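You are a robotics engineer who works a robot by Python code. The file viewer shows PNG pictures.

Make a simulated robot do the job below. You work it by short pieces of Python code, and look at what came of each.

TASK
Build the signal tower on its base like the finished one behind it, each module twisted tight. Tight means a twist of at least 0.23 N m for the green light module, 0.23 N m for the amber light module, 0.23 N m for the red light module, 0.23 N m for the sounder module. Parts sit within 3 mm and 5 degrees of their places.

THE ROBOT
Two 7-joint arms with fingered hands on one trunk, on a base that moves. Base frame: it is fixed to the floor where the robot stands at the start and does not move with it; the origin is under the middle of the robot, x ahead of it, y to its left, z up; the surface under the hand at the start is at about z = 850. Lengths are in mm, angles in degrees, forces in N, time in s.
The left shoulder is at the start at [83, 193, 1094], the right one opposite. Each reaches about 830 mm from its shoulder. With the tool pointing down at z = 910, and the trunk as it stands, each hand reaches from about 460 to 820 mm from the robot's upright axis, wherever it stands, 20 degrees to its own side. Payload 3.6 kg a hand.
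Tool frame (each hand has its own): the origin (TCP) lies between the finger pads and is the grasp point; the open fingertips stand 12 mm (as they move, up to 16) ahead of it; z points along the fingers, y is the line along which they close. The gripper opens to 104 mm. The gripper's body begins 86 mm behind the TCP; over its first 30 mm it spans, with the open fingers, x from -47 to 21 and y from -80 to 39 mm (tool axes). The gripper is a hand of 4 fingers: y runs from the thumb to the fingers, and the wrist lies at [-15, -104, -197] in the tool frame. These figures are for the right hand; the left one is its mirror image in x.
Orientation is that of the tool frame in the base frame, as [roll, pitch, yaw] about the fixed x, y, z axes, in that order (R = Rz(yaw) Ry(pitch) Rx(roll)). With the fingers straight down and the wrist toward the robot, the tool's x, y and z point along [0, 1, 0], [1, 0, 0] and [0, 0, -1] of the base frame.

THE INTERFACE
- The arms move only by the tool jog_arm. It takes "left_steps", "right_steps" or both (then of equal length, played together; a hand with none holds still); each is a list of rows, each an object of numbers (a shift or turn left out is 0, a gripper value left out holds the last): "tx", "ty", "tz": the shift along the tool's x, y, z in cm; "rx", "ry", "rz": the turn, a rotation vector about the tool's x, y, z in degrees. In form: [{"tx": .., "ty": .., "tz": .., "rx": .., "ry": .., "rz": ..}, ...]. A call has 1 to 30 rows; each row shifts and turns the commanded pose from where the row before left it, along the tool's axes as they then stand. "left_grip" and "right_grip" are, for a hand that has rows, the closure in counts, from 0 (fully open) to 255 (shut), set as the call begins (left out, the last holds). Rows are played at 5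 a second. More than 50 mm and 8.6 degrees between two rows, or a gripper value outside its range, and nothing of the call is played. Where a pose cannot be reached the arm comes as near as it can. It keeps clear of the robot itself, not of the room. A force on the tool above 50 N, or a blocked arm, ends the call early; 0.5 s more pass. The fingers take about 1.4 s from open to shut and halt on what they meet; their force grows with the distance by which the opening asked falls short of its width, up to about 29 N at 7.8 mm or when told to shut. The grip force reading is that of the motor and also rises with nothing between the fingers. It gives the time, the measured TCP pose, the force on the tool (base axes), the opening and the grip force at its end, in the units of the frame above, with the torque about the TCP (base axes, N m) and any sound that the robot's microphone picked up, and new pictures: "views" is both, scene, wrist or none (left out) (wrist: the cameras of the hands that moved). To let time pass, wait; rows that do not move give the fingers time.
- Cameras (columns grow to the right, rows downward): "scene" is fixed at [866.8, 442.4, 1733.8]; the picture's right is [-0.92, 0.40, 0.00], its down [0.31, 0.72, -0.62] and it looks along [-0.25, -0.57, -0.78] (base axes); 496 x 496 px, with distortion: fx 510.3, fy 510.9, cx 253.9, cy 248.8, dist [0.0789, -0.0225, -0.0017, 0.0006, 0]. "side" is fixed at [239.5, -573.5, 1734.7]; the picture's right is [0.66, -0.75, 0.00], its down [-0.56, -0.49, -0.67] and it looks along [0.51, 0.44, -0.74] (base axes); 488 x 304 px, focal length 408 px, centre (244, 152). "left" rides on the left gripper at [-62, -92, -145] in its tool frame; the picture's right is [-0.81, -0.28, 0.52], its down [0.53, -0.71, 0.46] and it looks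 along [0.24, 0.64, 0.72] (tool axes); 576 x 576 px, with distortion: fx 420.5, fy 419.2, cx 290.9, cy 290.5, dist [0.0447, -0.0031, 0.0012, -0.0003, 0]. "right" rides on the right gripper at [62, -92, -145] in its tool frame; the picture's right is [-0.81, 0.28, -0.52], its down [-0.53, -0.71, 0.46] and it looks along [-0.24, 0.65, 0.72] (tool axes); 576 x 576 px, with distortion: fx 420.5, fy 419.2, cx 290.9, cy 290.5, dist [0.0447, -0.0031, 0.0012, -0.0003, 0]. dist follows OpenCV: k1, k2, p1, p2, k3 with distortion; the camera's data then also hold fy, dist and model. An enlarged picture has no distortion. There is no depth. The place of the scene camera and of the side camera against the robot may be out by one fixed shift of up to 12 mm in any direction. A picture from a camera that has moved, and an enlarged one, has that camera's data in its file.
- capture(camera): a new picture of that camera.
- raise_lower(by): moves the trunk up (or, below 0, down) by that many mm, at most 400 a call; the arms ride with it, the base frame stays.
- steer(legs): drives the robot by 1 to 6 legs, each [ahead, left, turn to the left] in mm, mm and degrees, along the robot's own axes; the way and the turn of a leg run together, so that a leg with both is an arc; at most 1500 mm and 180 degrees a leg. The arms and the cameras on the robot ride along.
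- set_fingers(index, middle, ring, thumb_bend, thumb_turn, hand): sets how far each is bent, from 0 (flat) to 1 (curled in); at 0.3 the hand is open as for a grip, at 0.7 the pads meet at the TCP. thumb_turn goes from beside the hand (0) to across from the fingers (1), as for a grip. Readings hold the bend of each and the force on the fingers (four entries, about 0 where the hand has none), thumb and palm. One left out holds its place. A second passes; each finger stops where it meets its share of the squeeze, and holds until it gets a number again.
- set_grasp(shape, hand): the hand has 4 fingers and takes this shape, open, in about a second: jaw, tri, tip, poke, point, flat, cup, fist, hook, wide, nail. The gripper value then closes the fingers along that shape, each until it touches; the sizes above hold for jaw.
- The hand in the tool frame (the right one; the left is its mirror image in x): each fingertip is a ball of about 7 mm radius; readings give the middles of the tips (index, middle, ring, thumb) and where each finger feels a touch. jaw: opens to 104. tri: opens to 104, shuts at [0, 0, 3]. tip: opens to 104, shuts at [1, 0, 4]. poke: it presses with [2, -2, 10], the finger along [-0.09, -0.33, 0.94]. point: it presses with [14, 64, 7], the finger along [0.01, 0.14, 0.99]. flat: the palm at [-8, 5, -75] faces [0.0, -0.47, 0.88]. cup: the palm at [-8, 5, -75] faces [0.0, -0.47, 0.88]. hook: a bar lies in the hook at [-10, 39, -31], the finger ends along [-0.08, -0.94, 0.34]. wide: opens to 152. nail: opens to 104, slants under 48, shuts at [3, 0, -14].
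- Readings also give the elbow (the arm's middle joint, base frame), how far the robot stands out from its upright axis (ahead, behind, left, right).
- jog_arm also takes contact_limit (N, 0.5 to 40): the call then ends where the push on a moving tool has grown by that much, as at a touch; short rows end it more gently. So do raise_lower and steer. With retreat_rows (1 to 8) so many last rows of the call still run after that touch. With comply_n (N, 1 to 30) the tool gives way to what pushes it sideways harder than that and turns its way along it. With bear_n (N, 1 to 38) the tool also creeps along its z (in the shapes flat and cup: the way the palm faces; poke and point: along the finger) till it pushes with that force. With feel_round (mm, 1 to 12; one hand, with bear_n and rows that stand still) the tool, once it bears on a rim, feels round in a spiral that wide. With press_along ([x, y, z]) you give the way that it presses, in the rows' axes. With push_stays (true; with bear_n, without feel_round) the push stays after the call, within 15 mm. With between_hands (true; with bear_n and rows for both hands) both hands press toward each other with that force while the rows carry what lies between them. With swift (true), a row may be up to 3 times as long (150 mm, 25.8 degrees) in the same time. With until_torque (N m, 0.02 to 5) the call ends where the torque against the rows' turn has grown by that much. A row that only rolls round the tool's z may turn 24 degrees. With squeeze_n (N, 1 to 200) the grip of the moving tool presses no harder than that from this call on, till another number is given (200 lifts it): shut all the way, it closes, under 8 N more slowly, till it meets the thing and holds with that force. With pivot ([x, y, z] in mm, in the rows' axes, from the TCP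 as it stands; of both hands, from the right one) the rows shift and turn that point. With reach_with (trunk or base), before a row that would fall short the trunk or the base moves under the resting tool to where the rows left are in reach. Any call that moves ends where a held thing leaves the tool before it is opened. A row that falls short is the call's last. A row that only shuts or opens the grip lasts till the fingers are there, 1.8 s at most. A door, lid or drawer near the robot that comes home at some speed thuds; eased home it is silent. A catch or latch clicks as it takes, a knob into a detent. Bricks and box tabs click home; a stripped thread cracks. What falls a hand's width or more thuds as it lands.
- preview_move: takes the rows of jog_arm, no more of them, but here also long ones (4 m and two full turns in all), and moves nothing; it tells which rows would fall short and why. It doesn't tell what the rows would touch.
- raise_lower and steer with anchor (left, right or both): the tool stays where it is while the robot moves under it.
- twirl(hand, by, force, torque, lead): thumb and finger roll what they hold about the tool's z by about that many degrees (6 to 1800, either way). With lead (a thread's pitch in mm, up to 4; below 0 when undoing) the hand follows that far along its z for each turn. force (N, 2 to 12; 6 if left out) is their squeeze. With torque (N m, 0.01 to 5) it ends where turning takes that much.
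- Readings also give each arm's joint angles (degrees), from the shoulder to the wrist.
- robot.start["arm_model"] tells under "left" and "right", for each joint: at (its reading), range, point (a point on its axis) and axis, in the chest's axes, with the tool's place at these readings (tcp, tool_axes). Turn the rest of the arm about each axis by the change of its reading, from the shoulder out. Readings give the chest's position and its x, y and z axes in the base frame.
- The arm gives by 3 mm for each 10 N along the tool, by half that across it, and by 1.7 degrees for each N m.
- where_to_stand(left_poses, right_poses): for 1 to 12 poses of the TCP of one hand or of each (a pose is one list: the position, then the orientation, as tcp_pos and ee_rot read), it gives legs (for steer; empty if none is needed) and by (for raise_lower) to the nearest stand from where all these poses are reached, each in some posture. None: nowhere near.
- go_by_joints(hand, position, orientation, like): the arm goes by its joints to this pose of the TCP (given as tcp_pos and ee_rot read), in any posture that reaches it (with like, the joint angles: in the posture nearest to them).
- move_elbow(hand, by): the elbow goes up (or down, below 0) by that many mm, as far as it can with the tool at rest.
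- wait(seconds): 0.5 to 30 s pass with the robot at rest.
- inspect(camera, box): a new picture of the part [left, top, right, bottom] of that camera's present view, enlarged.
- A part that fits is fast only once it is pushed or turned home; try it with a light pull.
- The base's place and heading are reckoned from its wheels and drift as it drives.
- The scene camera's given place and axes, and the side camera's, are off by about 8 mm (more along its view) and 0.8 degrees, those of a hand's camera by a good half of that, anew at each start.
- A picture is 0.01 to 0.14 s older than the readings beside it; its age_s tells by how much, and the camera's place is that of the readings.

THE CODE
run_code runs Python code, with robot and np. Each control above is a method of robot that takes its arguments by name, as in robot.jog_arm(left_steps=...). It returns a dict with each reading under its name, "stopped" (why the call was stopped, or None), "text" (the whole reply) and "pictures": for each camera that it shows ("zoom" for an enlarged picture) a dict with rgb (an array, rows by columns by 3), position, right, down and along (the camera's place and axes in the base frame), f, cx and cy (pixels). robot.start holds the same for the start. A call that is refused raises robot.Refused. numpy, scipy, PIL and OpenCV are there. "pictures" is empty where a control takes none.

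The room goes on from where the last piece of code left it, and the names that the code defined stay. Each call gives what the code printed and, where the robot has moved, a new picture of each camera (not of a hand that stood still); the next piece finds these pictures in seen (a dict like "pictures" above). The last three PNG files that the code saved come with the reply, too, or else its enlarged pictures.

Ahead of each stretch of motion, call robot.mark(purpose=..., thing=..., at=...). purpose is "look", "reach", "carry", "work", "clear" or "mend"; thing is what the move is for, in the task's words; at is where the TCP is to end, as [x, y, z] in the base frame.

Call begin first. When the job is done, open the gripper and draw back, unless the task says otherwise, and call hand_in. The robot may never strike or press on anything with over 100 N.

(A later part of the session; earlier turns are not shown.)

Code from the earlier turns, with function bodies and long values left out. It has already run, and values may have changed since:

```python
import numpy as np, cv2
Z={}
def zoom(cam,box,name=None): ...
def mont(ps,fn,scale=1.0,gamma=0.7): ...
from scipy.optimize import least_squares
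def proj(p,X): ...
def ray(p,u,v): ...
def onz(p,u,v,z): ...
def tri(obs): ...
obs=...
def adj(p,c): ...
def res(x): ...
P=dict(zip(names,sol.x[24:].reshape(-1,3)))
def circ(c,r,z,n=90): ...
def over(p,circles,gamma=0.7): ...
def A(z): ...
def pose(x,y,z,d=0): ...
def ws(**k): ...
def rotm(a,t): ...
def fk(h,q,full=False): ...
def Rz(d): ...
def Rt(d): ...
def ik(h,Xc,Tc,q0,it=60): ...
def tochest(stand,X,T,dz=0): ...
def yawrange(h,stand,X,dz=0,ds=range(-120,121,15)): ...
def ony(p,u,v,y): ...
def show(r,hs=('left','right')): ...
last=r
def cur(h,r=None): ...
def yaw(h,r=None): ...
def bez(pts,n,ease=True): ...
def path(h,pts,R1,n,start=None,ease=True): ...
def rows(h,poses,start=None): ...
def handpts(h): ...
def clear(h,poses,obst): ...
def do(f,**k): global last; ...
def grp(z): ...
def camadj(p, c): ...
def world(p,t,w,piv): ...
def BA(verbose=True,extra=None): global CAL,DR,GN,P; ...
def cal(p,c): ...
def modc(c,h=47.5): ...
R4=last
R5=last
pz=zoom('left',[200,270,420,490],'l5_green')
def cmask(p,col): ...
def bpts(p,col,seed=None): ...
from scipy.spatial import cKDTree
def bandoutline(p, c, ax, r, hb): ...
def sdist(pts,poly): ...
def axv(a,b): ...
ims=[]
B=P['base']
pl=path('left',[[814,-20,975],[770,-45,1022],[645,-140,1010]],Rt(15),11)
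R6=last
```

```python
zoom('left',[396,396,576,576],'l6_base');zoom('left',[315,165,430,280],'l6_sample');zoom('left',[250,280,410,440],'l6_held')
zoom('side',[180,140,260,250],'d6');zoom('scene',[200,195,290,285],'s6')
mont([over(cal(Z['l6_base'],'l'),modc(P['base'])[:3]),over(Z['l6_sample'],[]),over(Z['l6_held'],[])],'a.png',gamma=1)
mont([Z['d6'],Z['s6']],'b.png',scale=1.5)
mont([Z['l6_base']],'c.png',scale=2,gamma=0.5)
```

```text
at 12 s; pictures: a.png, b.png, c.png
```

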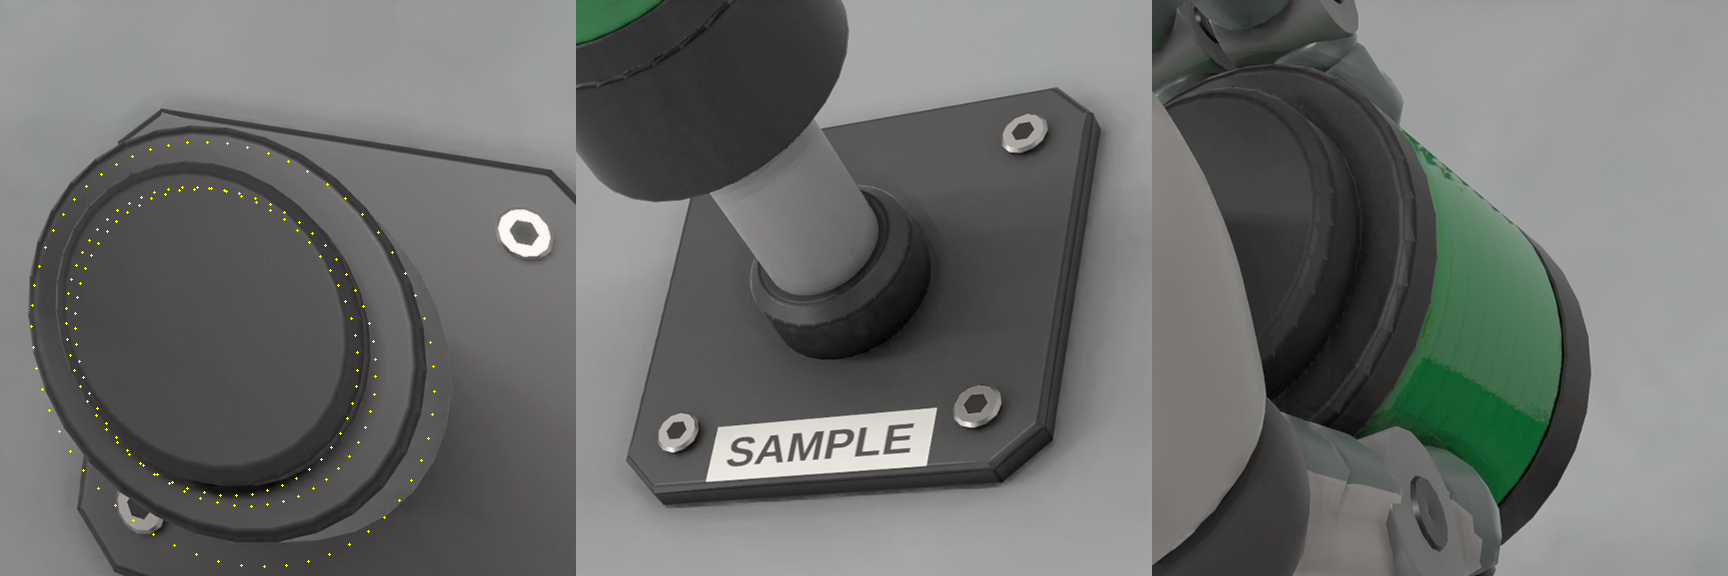

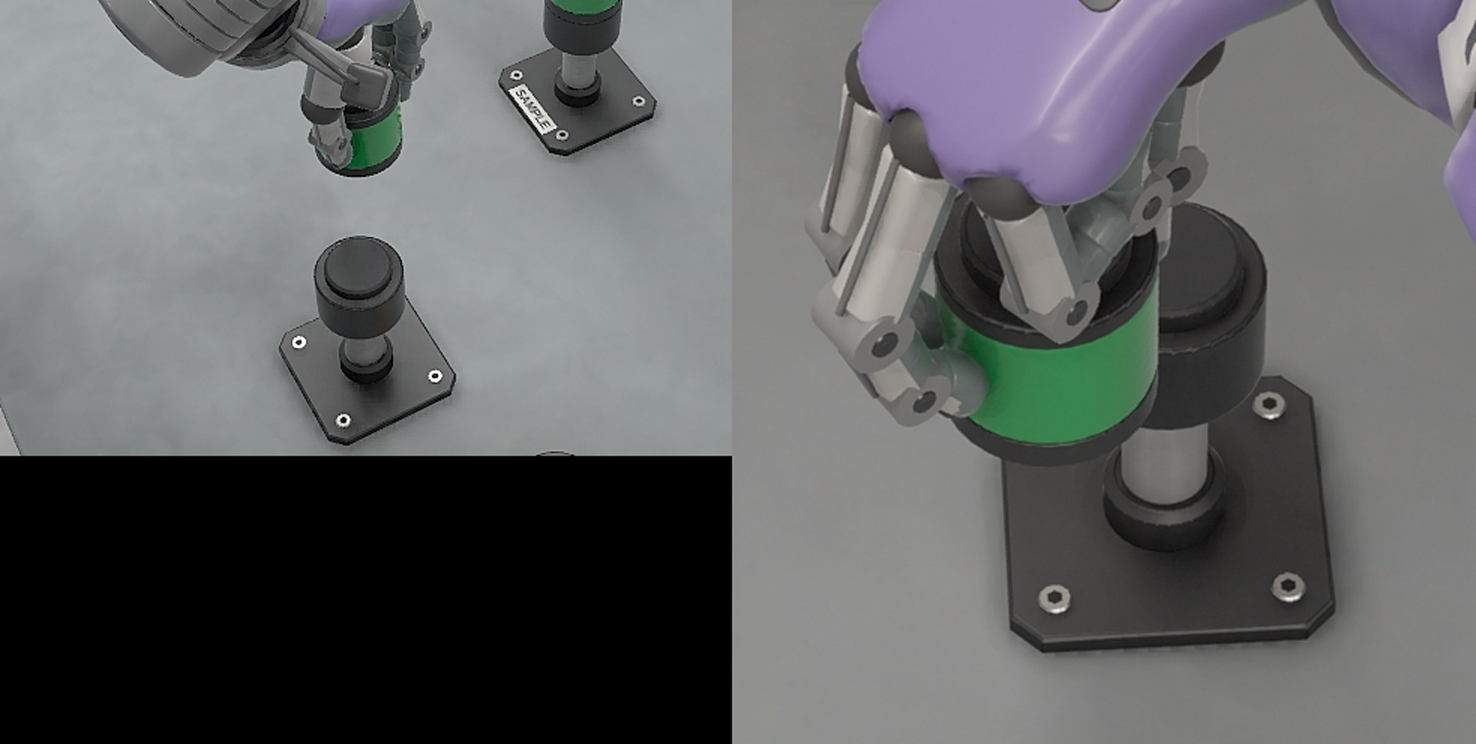

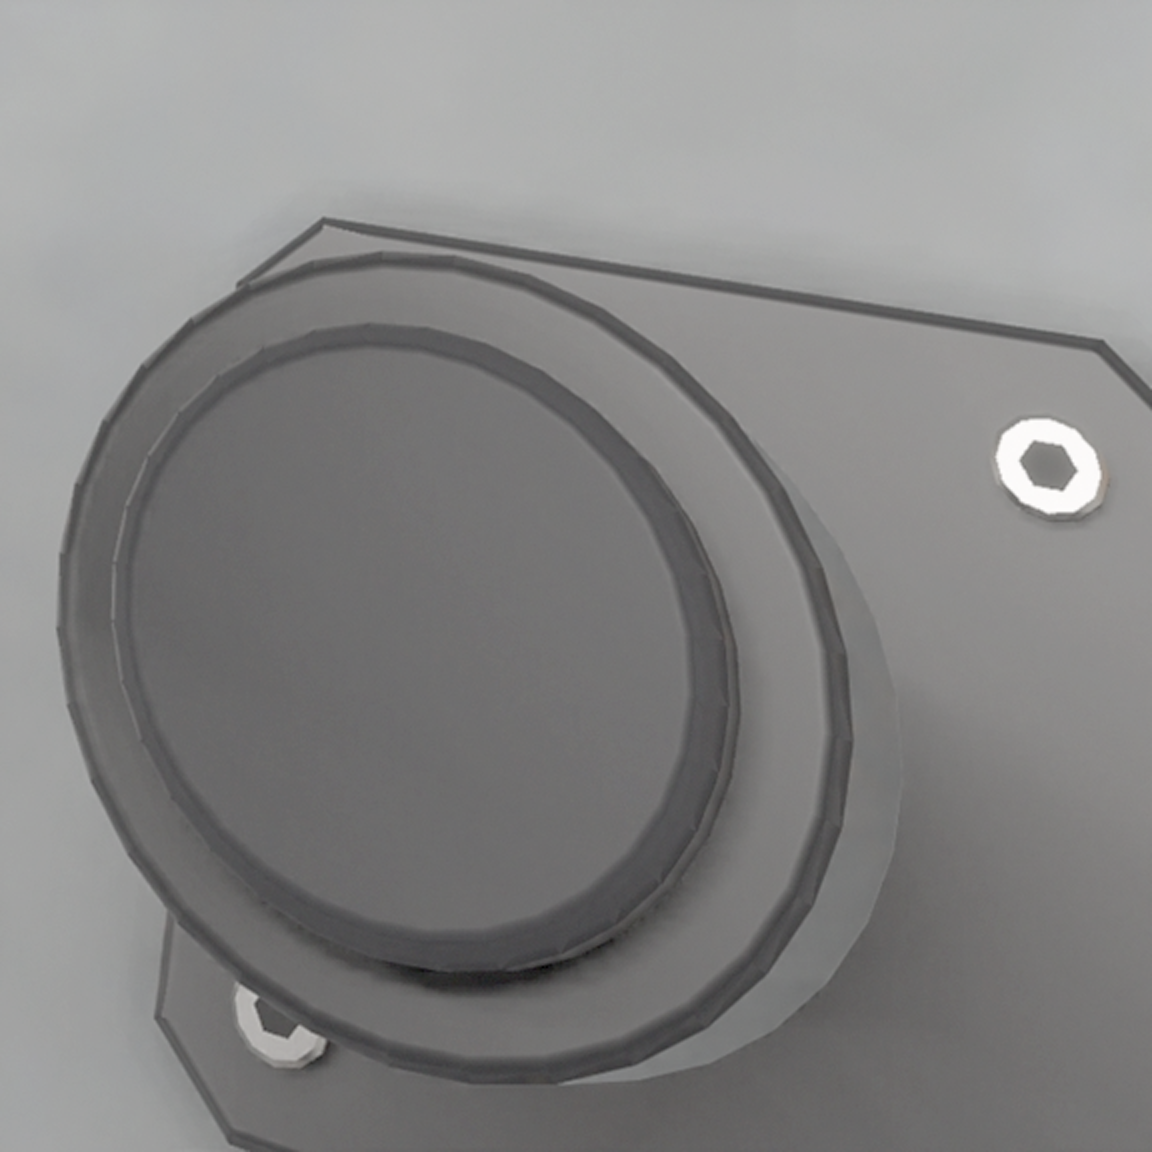

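```python
from scipy.ndimage import map_coordinates,gaussian_filter
def edgefit(p,c,r,z,sign,win=10,it=3,fit_r=True,arc=None):
    # circle at height z; sign +1: brighter inside
    G=gaussian_filter(p['rgb'].astype(float).mean(2),1.0);x=np.array([c[0],c[1],r],float)
    for k in range(it):
        uv=proj(p,circ(x,x[2],z,121));tn=np.gradient(uv,axis=0);nn=np.c_[tn[:,1],-tn[:,0]];nn/=np.linalg.norm(nn,axis=1)[:,None]
        nn*=np.sign(((uv-uv.mean(0))*nn).sum(1))[:,None];s=np.arange(-win,win+.01,.25)
        pr=map_coordinates(G,[uv[:,1,None]+nn[:,1,None]*s,uv[:,0,None]+nn[:,0,None]*s],order=1,mode='nearest')
        gr=-sign*np.gradient(pr,axis=1);pts=uv+nn*s[gr.argmax(1)][:,None]
        if arc is not None:pts=pts[arc(pts)]
        W=np.array([onz(p,u,v,z) for u,v in pts])[:,:2]
        f=lambda y:np.linalg.norm(W-y[:2],axis=1)-(y[2] if fit_r else r)
        so=least_squares(f,x,loss='cauchy',f_scale=0.15);x=so.x;win=max(3,win*0.6)
    return x,np.median(np.abs(so.fun)),pts
p=cal(Z['l6_base'],'l');c0=onz(p,205.3,319,B[2])
x,e,pts=edgefit(p,c0,17.3,B[2],+1,win=6);print(c0,x,e,proj(p,[x[0],x[1],B[2]]))
uvb=proj(p,[x[0],x[1],B[2]])[0]
p=cal(Z['l3_green'],'l');x2,e,pts=edgefit(p,P['green'],17.3,P['green'][2],+1,win=6);uvg=proj(p,[x2[0],x2[1],P['green'][2]])[0];print(x2,e,uvg)
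obs['base']+=[('l6_base',*uvb)];obs['b1']+=[('l6_base',524,233)];obs['b3']+=[('l6_base',139,509)]
obs['A']+=[('l6_sample',101,430)];obs['B']+=[('l6_sample',400,404)];obs['C']+=[('l6_sample',446,131)]
BA()
def heldfit(z,col,h,r,rad=24.65,hb=31.7,x0=None,tilt=True,more=(),draw=True):
    X,R=cur(h,r);p=cal(Z[z],z[0]);pts=bpts(p,col)
    def geo(x):return X+R@x[:3],-(R@axv(x[3],x[4]))
    def f(x):
        c,ax=geo(x);return np.r_[sdist(pts,bandoutline(p,c,ax,rad,hb)),x[3:5]/(3 if tilt else 0.01),(x[2]-x0[2])/1.0]
    s=least_squares(f,x0,loss='cauchy',f_scale=1.0,x_scale=1.0,diff_step=None);c,ax=geo(s.x)
    a=over(p,[])
    for u,v in pts:cv2.circle(a['rgb'],(int(u),int(v)),1,(0,255,255),-1)
    cv2.polylines(a['rgb'],[bandoutline(p,c,ax,rad,hb).round().astype(np.int32)],True,(255,255,0),1)
    print(z,'band top in tool, tilt',s.x.round(2),'med',np.median(np.abs(s.fun)).round(2));return s.x,a
x5,a=heldfit('l5_green','green','left',R5,x0=np.array([1,0,-12.5,0,0.]))
x6,b=heldfit('l6_held','green','left',R6,x0=np.array([1,0,-12.5,0,0.]))
x4,c=heldfit('l4_green','green','left',R4,x0=np.array([1,0,-13,0,0.]))
mont([a,b,c],'a.png',gamma=1)
```

```text
[ 600.93870572 -181.88633513  955.36076273] [ 601.82947792 -181.13358598   17.03099934] 0.039308514406403816 [[197.48921058 312.23251846]]
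[814.85571567 -19.67917708  16.99540899] 0.033214431229730224 [203.1920468  230.52028235]
cost 18.7 drift [ 0.59 -4.07 -0.41]
[[ 0.21 -1.61  1.01 -0.4   0.27 -0.1 ]
 [-2.32 -0.68  0.77  0.2  -0.38  0.17]
 [-4.54  1.64 -0.81 -0.04 -0.21 -0.08]
 [-1.2   1.04  5.73 -0.24 -0.38  0.1 ]]
[[1.93 1.77 1.93 0.16 0.17 0.18]
 [1.55 1.48 1.75 0.09 0.11 0.13]]
green [813.5 -16.6 906.3] [1.3 1.4 2.4]
red [914.4 107.5 906.4] [1.6 1.5 2.4]
amber [ 588.5 -329.   906.4] [1.2 1.4 2.4]
base [ 599.5 -178.7  956.1] [1.1 1.3 2.2]
snd [ 787.4 -510.   885.8] [1.5 1.5 2.7]
sample [ 846.8 -141.7 1130.7] [1.3 1.3 2.3]
A [ 829.  -103.4  860.2] [1.2 1.3 2.4]
B [ 808.3 -159.6  860.3] [1.2 1.3 2.4]
C [ 864.7 -180.   860.2] [1.3 1.3 2.4]
D [ 885.  -123.7  860.2] [1.3 1.3 2.4]
b1 [ 617.3 -217.   860.2] [1.1 1.3 2.4]
b2 [ 561.1 -196.6  860.2] [1.2 1.4 2.4]
b3 [ 581.4 -140.1  860.2] [1.2 1.4 2.4]
b4 [ 638.1 -160.9  860.2] [1.1 1.3 2.4]
{('base', 'd2_base'): [0.4, -2.9]}
l5_green band top in tool, tilt [  4.12   0.85 -13.91   0.39  -0.47] med 0.35
l6_held band top in tool, tilt [  2.88   2.08 -13.79  -0.56  -0.04] med 0.41
l4_green band top in tool, tilt [  4.92   0.74 -12.94   0.12  -0.41] med 0.36
at 12 s; pictures: a.png
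```

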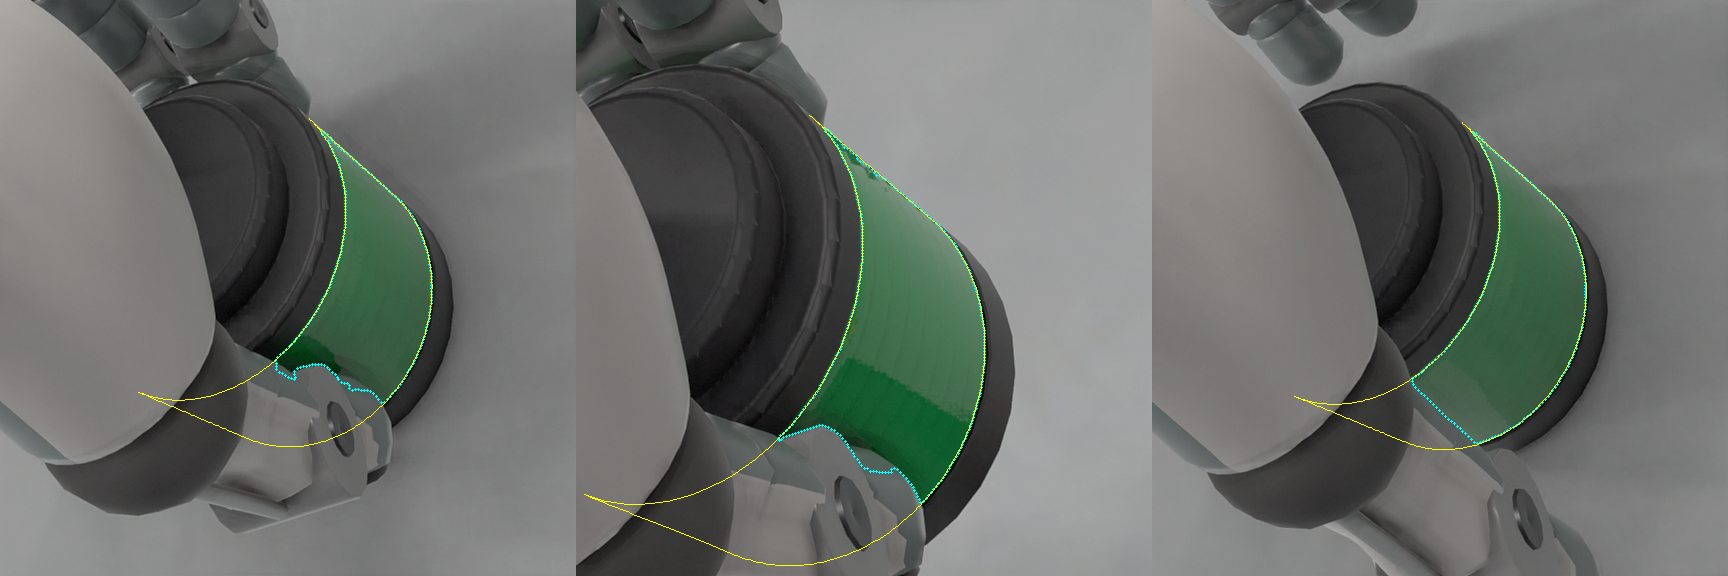

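```python
def setobs(n,z,uv):
    obs[n]=[o for o in obs[n] if o[0]!=z]+[(z,float(uv[0]),float(uv[1]))]
def debias(n,z,uv,r=17.0):
    p=cal(Z[z],z[0]);X=onz(p,*uv,P[n][2]);e=proj(p,circ(X,r,X[2],200));ctr=(e.max(0)+e.min(0))/2
    return np.array(uv)+(proj(p,X)[0]-ctr)
for n in['green','red','amber','base']:
    for z,u,v in list(obs[n]):
        if z=='l6_base':continue
        uv=debias(n,z,(u,v))
        if z[0] in'lr':
            p=cal(Z[z],z[0]);x,e,pts=edgefit(p,onz(p,*uv,P[n][2]),17.0,P[n][2],+1,win=4);u2=proj(p,[x[0],x[1],P[n][2]])[0]
            print(n,z,(u,v),uv.round(1),u2.round(1),round(x[2],2),round(e,2))
            if e<0.12 and abs(x[2]-17)<0.4:uv=u2
        setobs(n,z,uv)
BA()
x6,b=heldfit('l6_held','green','left',R6,x0=np.array([2,0,-13.5,0,0.]))
def tcirc(r,h='left'):
    T=np.array([t for t in r[h+'_touch'] if t is not None and not isinstance(t,str)],float)
    s=least_squares(lambda c:np.linalg.norm(T[:,:2]-c,axis=1)-24.9,[0,0.]);return s.x.round(2)
print(R6['left_touch'],tcirc(R6),tcirc(R5))
for z in['d6','s6']:
    X,R=cur('left',R6);p=cal(Z[z],z[0]);pts=bpts(p,'green');c0=X+R@x6[:3]
    s=least_squares(lambda x:sdist(pts,bandoutline(p,np.r_[x,c0[2]],np.array([0,0,1.]),24.65,31.7)),c0[:2],loss='cauchy');print(z,(s.x-c0[:2]).round(2),np.median(np.abs(s.fun)).round(2))
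```

```text
green l_green (250, 197) [248.6 196.4] [247.9 197.2] 17.03 0.05
green l3_green (209, 234) [204.1 229.2] [203.2 230.5] 16.94 0.03
red l_red (231, 222) [230.2 221.5] [229.3 222.7] 16.88 0.13
red l2_red (162, 259) [161.2 257.2] [159.5 257.8] 17.0 0.05
amber r_base (437, 430) [437.8 429.4] [439.4 428.1] 16.96 0.01
amber r_amber (306, 216) [307.8 214.7] [309.1 217. ] 17.02 0.04
base r_base (95, 106) [ 96.5 105.5] [ 95.8 106.2] 16.96 0.01
cost 16.6 drift [ 0.73 -3.24 -0.47]
[[ 0.11 -0.39  0.46 -0.32  0.26 -0.1 ]
 [-2.44 -0.61  0.78  0.22 -0.34  0.15]
 [-4.63  1.58 -0.94 -0.02 -0.22 -0.08]
 [-0.76  1.98  5.16 -0.18 -0.39  0.06]]
[[1.93 1.77 1.93 0.16 0.17 0.18]
 [1.55 1.48 1.75 0.09 0.11 0.13]]
green [814.  -16.3 906.9] [1.3 1.4 2.4]
red [914.8 107.5 906.9] [1.6 1.5 2.4]
amber [ 588.5 -329.3  907. ] [1.2 1.4 2.4]
base [ 599.6 -178.7  956.3] [1.1 1.3 2.2]
snd [ 787.2 -510.2  886.3] [1.5 1.5 2.7]
sample [ 846.9 -141.7 1130.7] [1.3 1.3 2.3]
A [ 829.1 -103.4  860.4] [1.2 1.3 2.4]
B [ 808.5 -159.6  860.4] [1.2 1.3 2.4]
C [ 864.9 -180.1  860.4] [1.3 1.3 2.4]
D [ 885.1 -123.7  860.3] [1.4 1.3 2.4]
b1 [ 617.4 -216.9  860.4] [1.1 1.3 2.4]
b2 [ 561.2 -196.5  860.4] [1.2 1.4 2.4]
b3 [ 581.5 -140.1  860.4] [1.2 1.4 2.4]
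b4 [ 638.2 -160.9  860.4] [1.1 1.3 2.4]
{('base', 'd2_base'): [0.4, -2.7]}
l6_held band top in tool, tilt [  2.86   2.1  -14.    -0.56  -0.02] med 0.41
[[-8.1, 22.5, 4.1], [8.0, 25.0, 3.8], None, [0.0, -24.2, 3.2]] [3.52 0.48] [ 3.77 -0.49]
d6 [0.16 1.21] 0.3
s6 [1.1  1.87] 0.71
at 12 s; pictures: none, as the robot has not moved
```

```python
B=P['base'].copy();off=np.array([3.1,1.9,0])
Rg=Rt(15);T=np.r_[(B-Rg@off)[:2],992]
robot.mark(purpose='carry',thing='green light module',at=[T[0],T[1],978])
pl=path('left',[[T[0]+8,T[1]+8,1010],T],Rg,5)
r=do(robot.jog_arm,left_steps=rows('left',pl)+[{}]);R7=last;print(T)
zoom('left',[270,290,450,470],'l7');zoom('side',[186,170,252,230],'d7');zoom('scene',[212,185,294,267],'s7')
def basec(c):return [(c,17,c[2]),(c,25,c[2]-7.5),(c,25,c[2]-34)]
x7,a=heldfit('l7','green','left',R7,x0=np.array([2,0,-13.5,0,0.]))
mont([over(cal(Z['l7'],'l'),basec(B)),over(cal(Z['d7'],'d'),[]),over(cal(Z['s7'],'s'),[])],'a.png',gamma=1)
for z in['d7','s7']:
    X,R=cur('left',R7);p=cal(Z[z],z[0]);pts=bpts(p,'green');c0=X+R@x7[:3]
    s=least_squares(lambda x:sdist(pts,bandoutline(p,np.r_[x,c0[2]],np.array([0,0,1.]),24.65,31.7)),c0[:2],loss='cauchy');print(z,(s.x-B[:2]).round(2),np.median(np.abs(s.fun)).round(2))
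print('hand cam',(c0-B).round(2))
```

```text
t: 13.0
left_tcp_pos: [599.0, -182.8, 993.0]
left_ee_rot: [-179.7, 0.2, 105.0]
left_contact_force: [0.2, -1.0, -0.5]
left_torque: [0.0, 0.0, -0.04]
left_finger_gap: 36.0
left_grasp_force: 28.9
left_shape: tri
left_bend: [0.56, 0.54, 1.0, 0.55, 1.0]
left_finger forces: [12.5, 14.8, 0.0, 0.0, 27.4, 0.1]
left_fingertips: [[-9.4, 25.0, 3.4], [8.2, 29.3, 3.7], [24.8, -3.8, -65.6], [0.1, -28.4, 2.9]]
left_touch: [[-8.3, 21.4, 4.2], [7.8, 25.3, 3.9], -, [0.2, -24.5, 3.3]]
left_joint angles: [150.2, 17.2, -98.1, 116.8, 85.9, -103.3, 130.3]
left_elbow: [594.0, 76.0, 1232.4]
left joints allow a turn about the tool's z of: [280.0, -90.0]
trunk travel left (down, up): [-325.0, 211.0]
chest position: [232.3, -65.8, 1107.9]
[ 598.56240713 -182.13705035  992.        ]
l7 band top in tool, tilt [  3.48   1.49 -12.59  -0.45  -0.25] med 0.42
d7 [0.87 0.65] 0.67
s7 [1.14 0.34] 0.88
hand cam [-1.00e-02 -3.40e-01  4.93e+01]
at 13 s; pictures: scene, left, side, a.png
```

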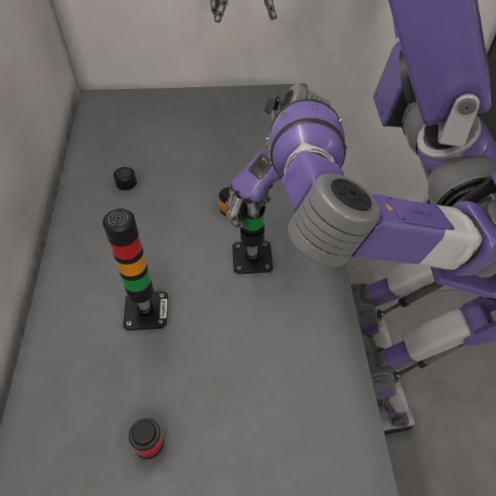

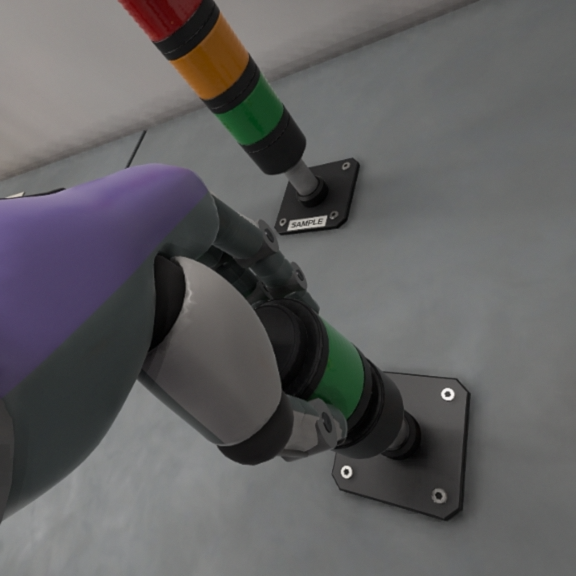

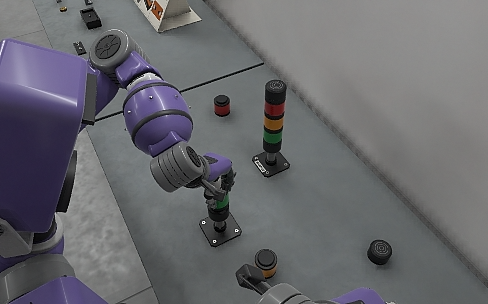

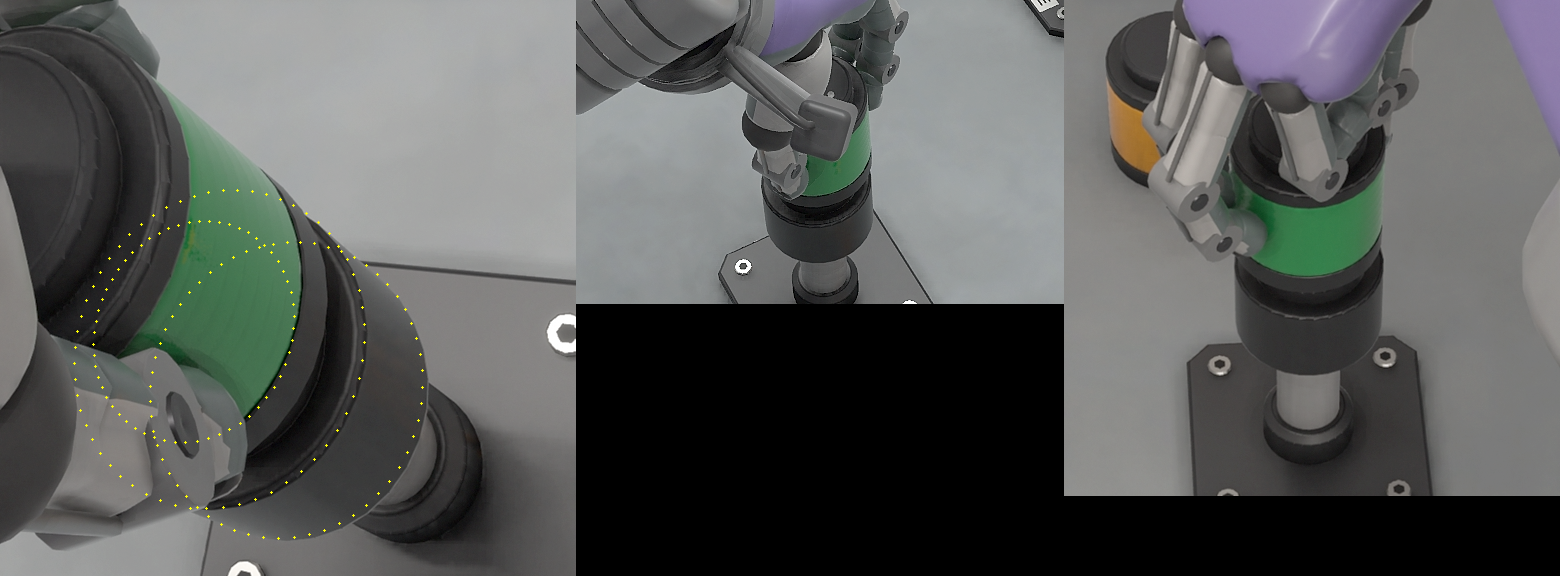

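```python
robot.mark(purpose='carry',thing='green light module',at=[T[0],T[1],978])
r=do(robot.jog_arm,left_steps=[{'tz':0.35}]*2+[{'tz':0.2}]*6,contact_limit=5);R8=last
zoom('left',[270,290,450,470],'l8');zoom('side',[186,170,252,230],'d8');zoom('scene',[212,185,294,267],'s8')
mont([over(cal(Z['l8'],'l'),basec(B)),over(cal(Z['d8'],'d'),[]),over(cal(Z['s8'],'s'),[])],'a.png',gamma=1)
```

```text
t: 14.9
left_tcp_pos: [597.2, -182.6, 979.9]
left_ee_rot: [-179.7, 0.3, 104.9]
left_contact_force: [-1.5, -2.3, 0.9]
left_torque: [0.02, -0.02, 0.0]
left_finger_gap: 35.5
left_grasp_force: 29.3
left_shape: tri
left_bend: [0.56, 0.54, 1.0, 0.55, 1.0]
left_finger forces: [12.6, 14.5, 0.0, 0.0, 29.1, 0.0]
left_fingertips: [[-10.2, 24.7, 2.9], [8.8, 27.8, 4.0], [24.8, -3.8, -65.6], [-0.7, -28.9, 2.4]]
left_touch: [[-8.0, 21.2, 3.5], [7.5, 24.6, 3.4], -, [-0.8, -24.5, 3.2]]
left_joint angles: [148.7, 17.1, -99.0, 117.7, 84.4, -102.9, 131.6]
left_elbow: [600.8, 70.2, 1226.7]
left joints allow a turn about the tool's z of: [280.0, -90.0]
trunk travel left (down, up): [-327.0, 209.0]
chest position: [231.9, -65.9, 1107.9]
stopped in row 7 (left hand): the force on the tool changed by as much as was asked; the commanded pose now lies on the row's line, as far along as the tool got
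at 15 s; pictures: scene, left, side, a.png
```

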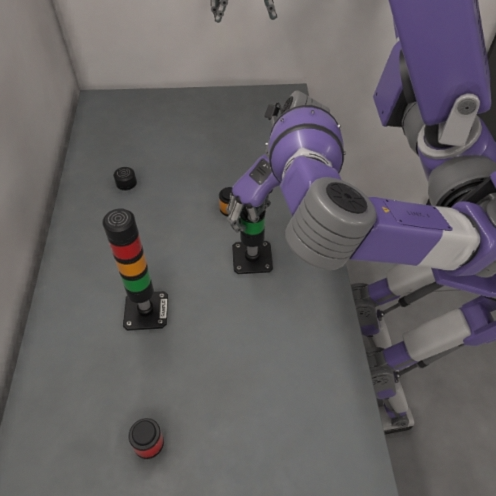

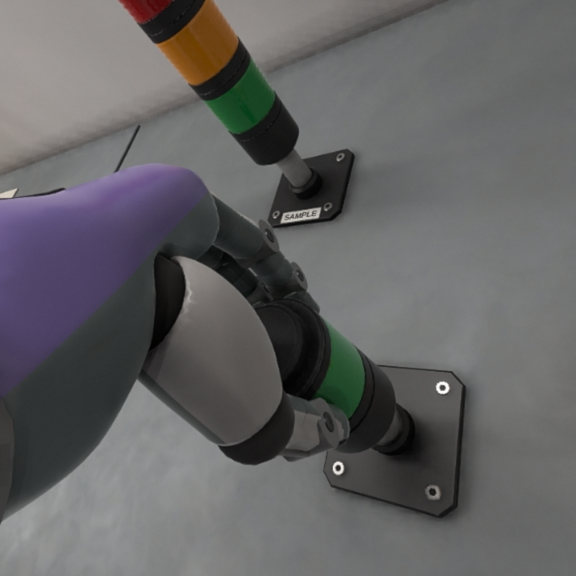

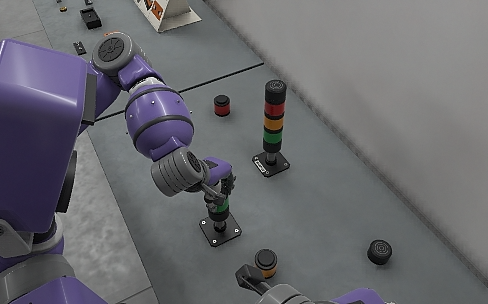

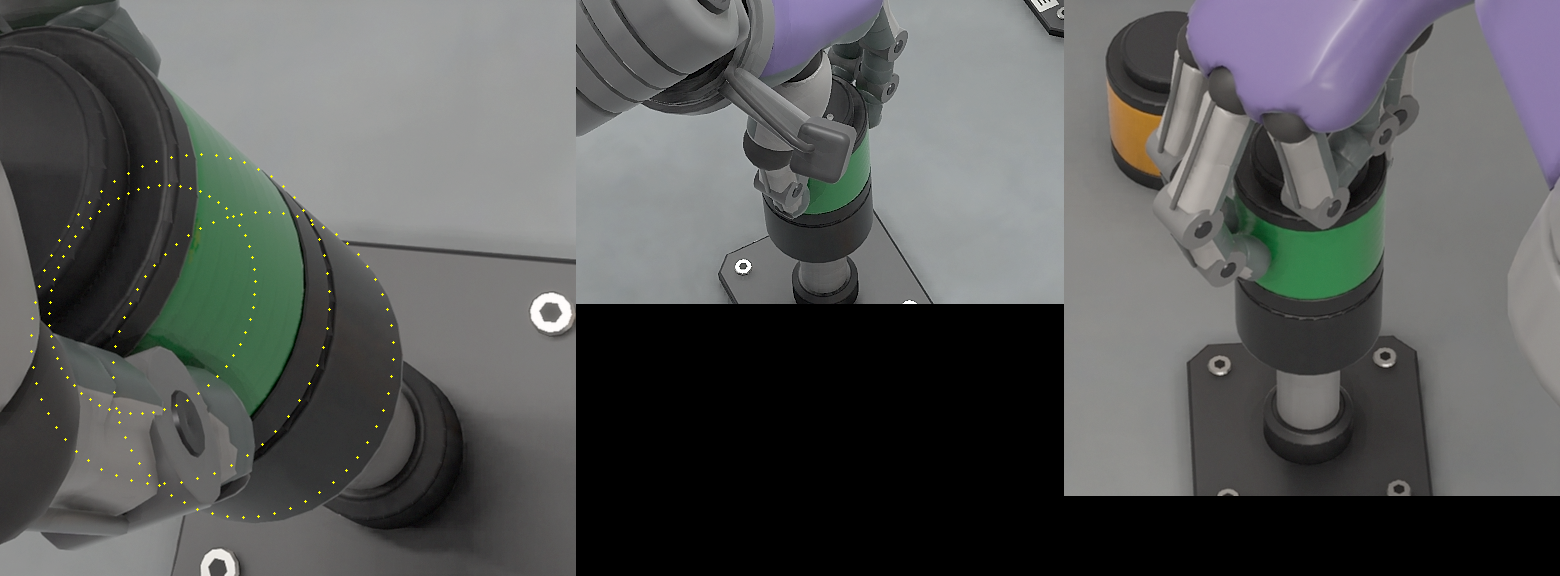

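```python
print(tcirc(R8))
robot.mark(purpose='work',thing='green light module',at=last['left_tcp_pos'])
r=do(robot.jog_arm,left_steps=[{'rz':3.0}]*30,pivot=[2.8,0.7,0],bear_n=5,until_torque=0.2);R9=last
zoom('left',[270,290,450,470],'l9');zoom('side',[186,170,252,230],'d9');zoom('scene',[212,185,294,267],'s9')
mont([over(cal(Z['l9'],'l'),basec(B)),over(cal(Z['d9'],'d'),[]),over(cal(Z['s9'],'s'),[])],'a.png',gamma=1)
```

```text
[ 4.74 -0.19]
t: 22.3
left_tcp_pos: [593.4, -181.1, 978.6]
left_ee_rot: [179.6, 0.1, 22.3]
left_contact_force: [-3.9, -1.1, -0.2]
left_torque: [-0.01, 0.0, 0.21]
left_finger_gap: 35.6
left_grasp_force: 28.7
left_shape: tri
left_bend: [0.56, 0.54, 1.0, 0.55, 1.0]
left_finger forces: [13.7, 16.1, 0.0, 0.0, 29.7, 0.0]
left_fingertips: [[-10.2, 24.7, 2.9], [7.3, 28.7, 4.0], [24.8, -3.8, -65.6], [-1.8, -29.0, 2.5]]
left_touch: [[-7.5, 21.7, 4.2], [6.9, 24.0, 4.0], -, [-1.2, -26.2, 2.8]]
left_joint angles: [138.8, 44.0, -91.4, 126.4, 81.4, -61.1, 41.2]
left_elbow: [604.5, 207.2, 1160.5]
left joints allow a turn about the tool's z of: [200.0, -170.0]
trunk travel left (down, up): [-327.0, 209.0]
chest position: [231.1, -67.0, 1106.6]
stopped in row 29 (left hand): the torque grew by the amount asked; the commanded pose is now the measured one
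at 22 s; pictures: scene, left, side, a.png
```

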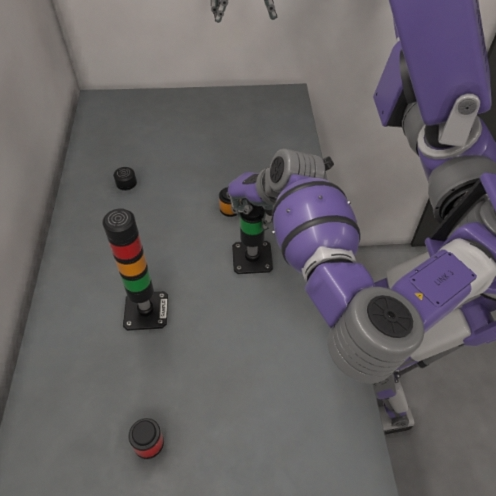

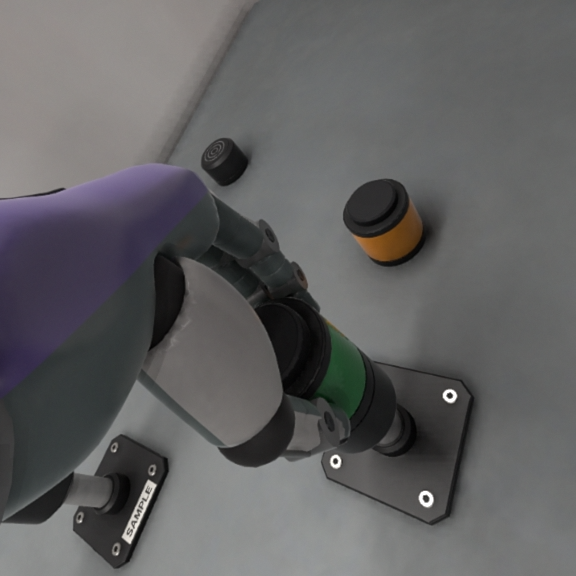

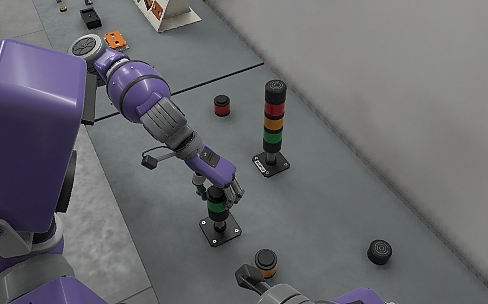

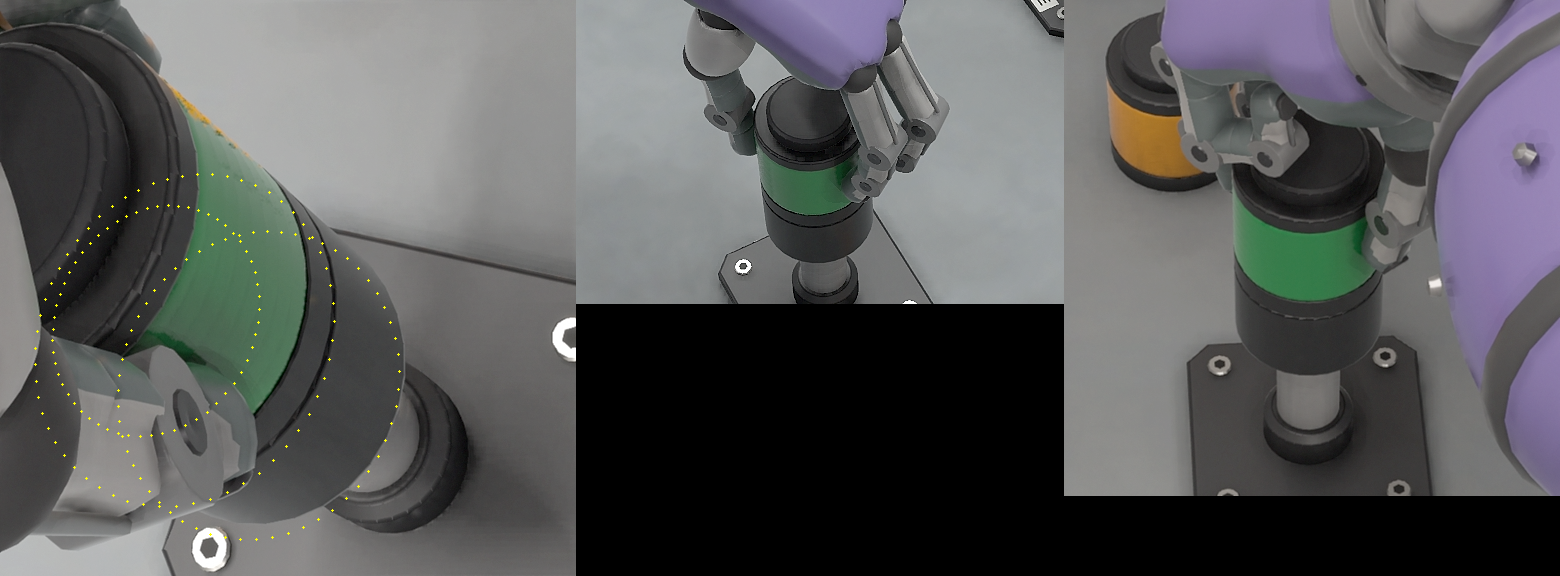

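```python
zoom('left',[320,350,480,530],'l9_base');zoom('left',[330,170,436,276],'l9_amber');zoom('left',[180,116,266,202],'l9_snd');zoom('left',[60,430,200,570],'l9_sample')
mont([Z['l9_base'],Z['l9_amber'],Z['l9_snd']],'a.png');mont([Z['l9_sample']],'b.png')
r=do(robot.jog_arm,left_steps=[{'rz':1.0}]*10,pivot=[2.5,0.0,0],until_torque=0.12);R10=last
```

```text
t: 25.9
left_tcp_pos: [591.5, -180.8, 978.4]
left_ee_rot: [179.5, 0.0, 13.4]
left_contact_force: [-1.6, -0.6, -0.4]
left_torque: [-0.02, 0.02, 0.26]
left_finger_gap: 35.3
left_grasp_force: 28.8
left_shape: tri
left_bend: [0.56, 0.54, 1.0, 0.55, 1.0]
left_finger forces: [13.1, 16.6, 0.0, 0.0, 29.7, 0.0]
left_fingertips: [[-9.1, 25.2, 3.6], [7.3, 28.7, 4.0], [24.8, -3.8, -65.6], [-1.3, -28.6, 2.6]]
left_touch: [[-7.3, 21.1, 4.6], [7.6, 24.0, 3.9], -, [0.1, -24.0, 3.6]]
left_joint angles: [136.7, 45.1, -89.8, 124.2, 87.5, -58.6, 27.4]
left_elbow: [605.0, 209.6, 1152.4]
left joints allow a turn about the tool's z of: [190.0, -180.0]
trunk travel left (down, up): [-327.0, 209.0]
chest position: [231.4, -67.1, 1106.6]
stopped in row 10 (left hand): the torque grew by the amount asked; the commanded pose is now the measured one
at 26 s; pictures: scene, left, side, a.png, b.png
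```

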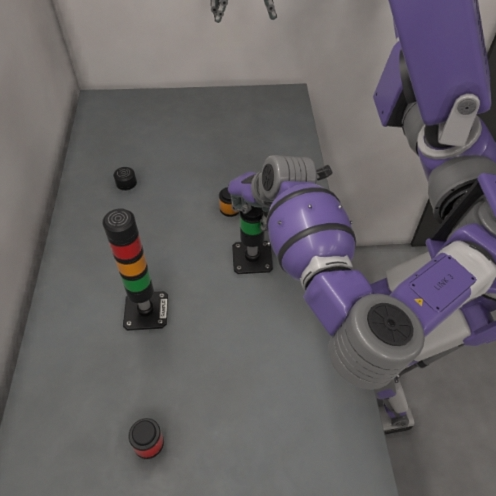

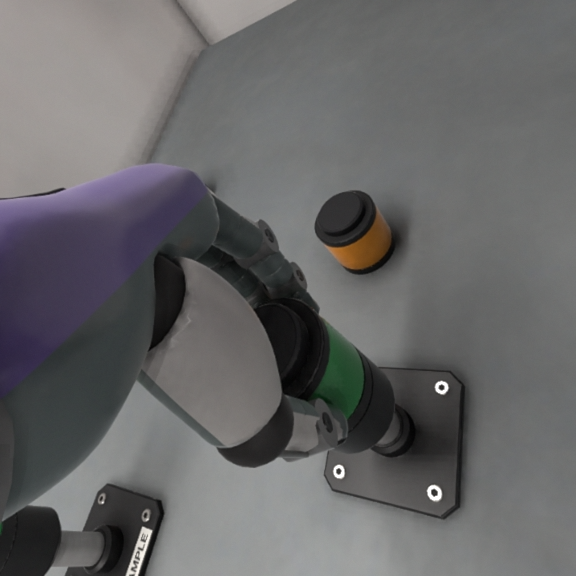

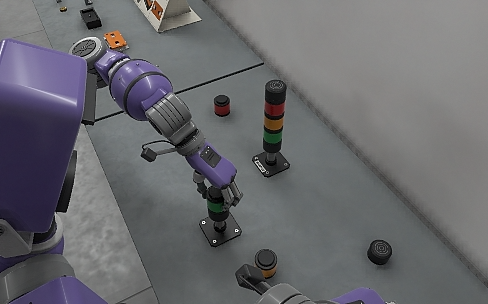

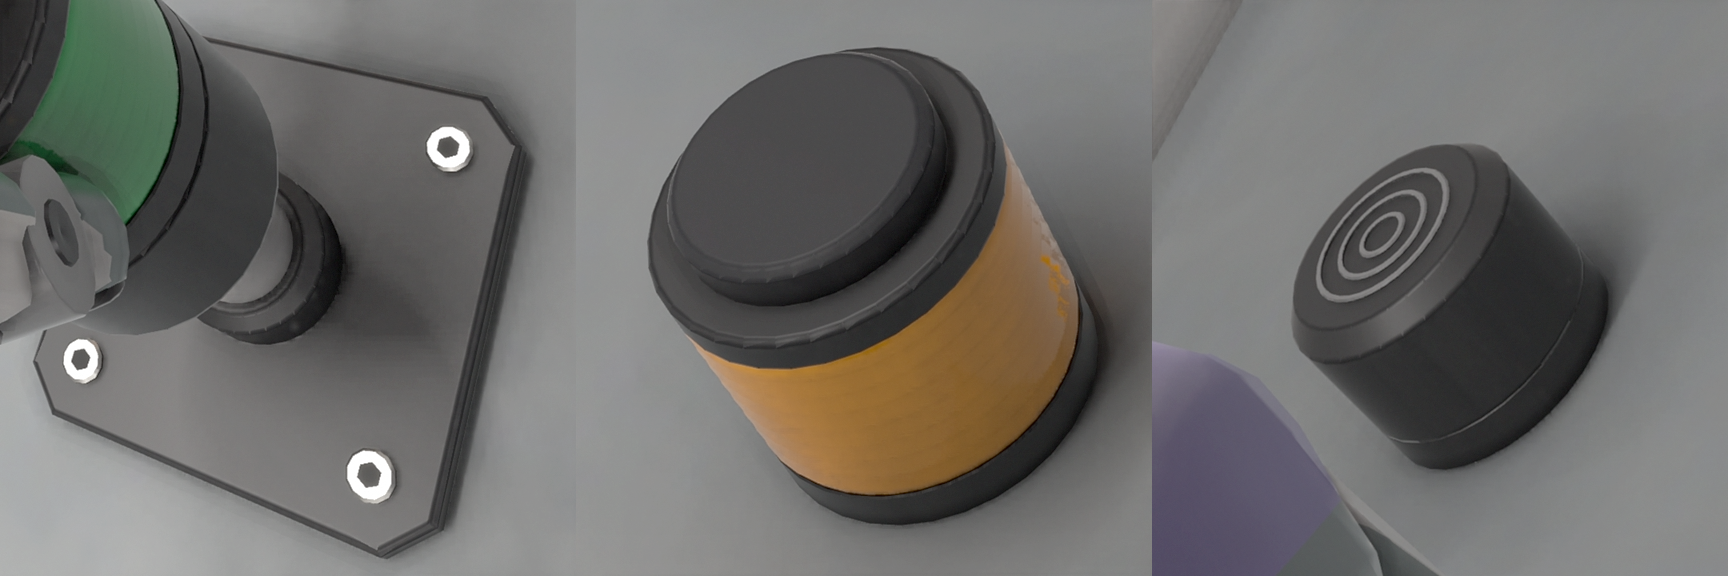

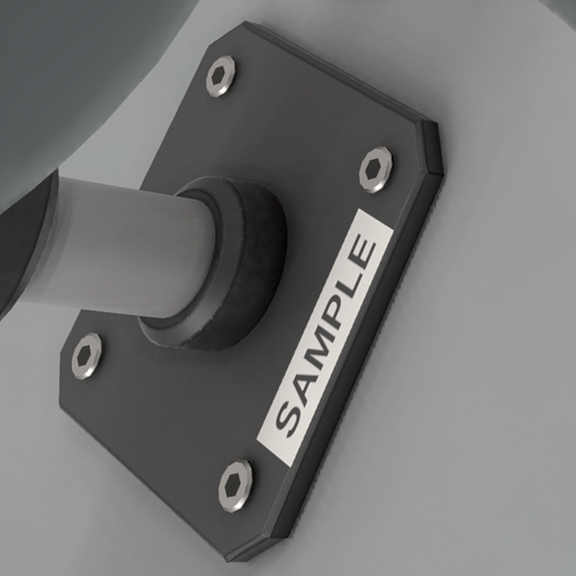

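```python
r=do(robot.jog_arm,left_steps=[{'rz':1.0}]*4+[{}]*3,pivot=[2.5,0.0,0],until_torque=0.2);R11=last
print([k for k in r if 'torque' in k or 'mean' in k])
c=robot.capture(camera='left');print([k for k in c],c['text'])
```

```text
t: 27.8
left_tcp_pos: [592.0, -180.6, 978.5]
left_ee_rot: [179.6, 0.0, 10.7]
left_contact_force: [-2.1, -1.1, -0.6]
left_torque: [-0.03, 0.01, 0.44]
left_finger_gap: 35.4
left_grasp_force: 29.1
left_shape: tri
left_bend: [0.56, 0.54, 1.0, 0.55, 1.0]
left_finger forces: [13.4, 16.0, 0.1, 0.1, 30.1, 0.0]
left_fingertips: [[-9.1, 25.2, 3.6], [9.0, 28.1, 4.2], [24.8, -3.8, -65.6], [-1.4, -29.1, 3.1]]
left_touch: [[-8.2, 22.1, 4.1], [8.0, 24.0, 3.8], -, [-1.2, -24.3, 3.2]]
left_joint angles: [136.1, 45.2, -89.2, 123.2, 89.6, -58.3, 23.0]
left_elbow: [603.4, 217.8, 1150.0]
left joints allow a turn about the tool's z of: [180.0, -180.0]
trunk travel left (down, up): [-327.0, 209.0]
chest position: [231.4, -67.1, 1106.7]
stopped in row 5 (left hand): the torque grew by the amount asked; the commanded pose is now the measured one
['left_torque', 'right_torque']
['stopped', 'text', 'taken', 'pictures'] taken
at 28 s; pictures: scene, side
```

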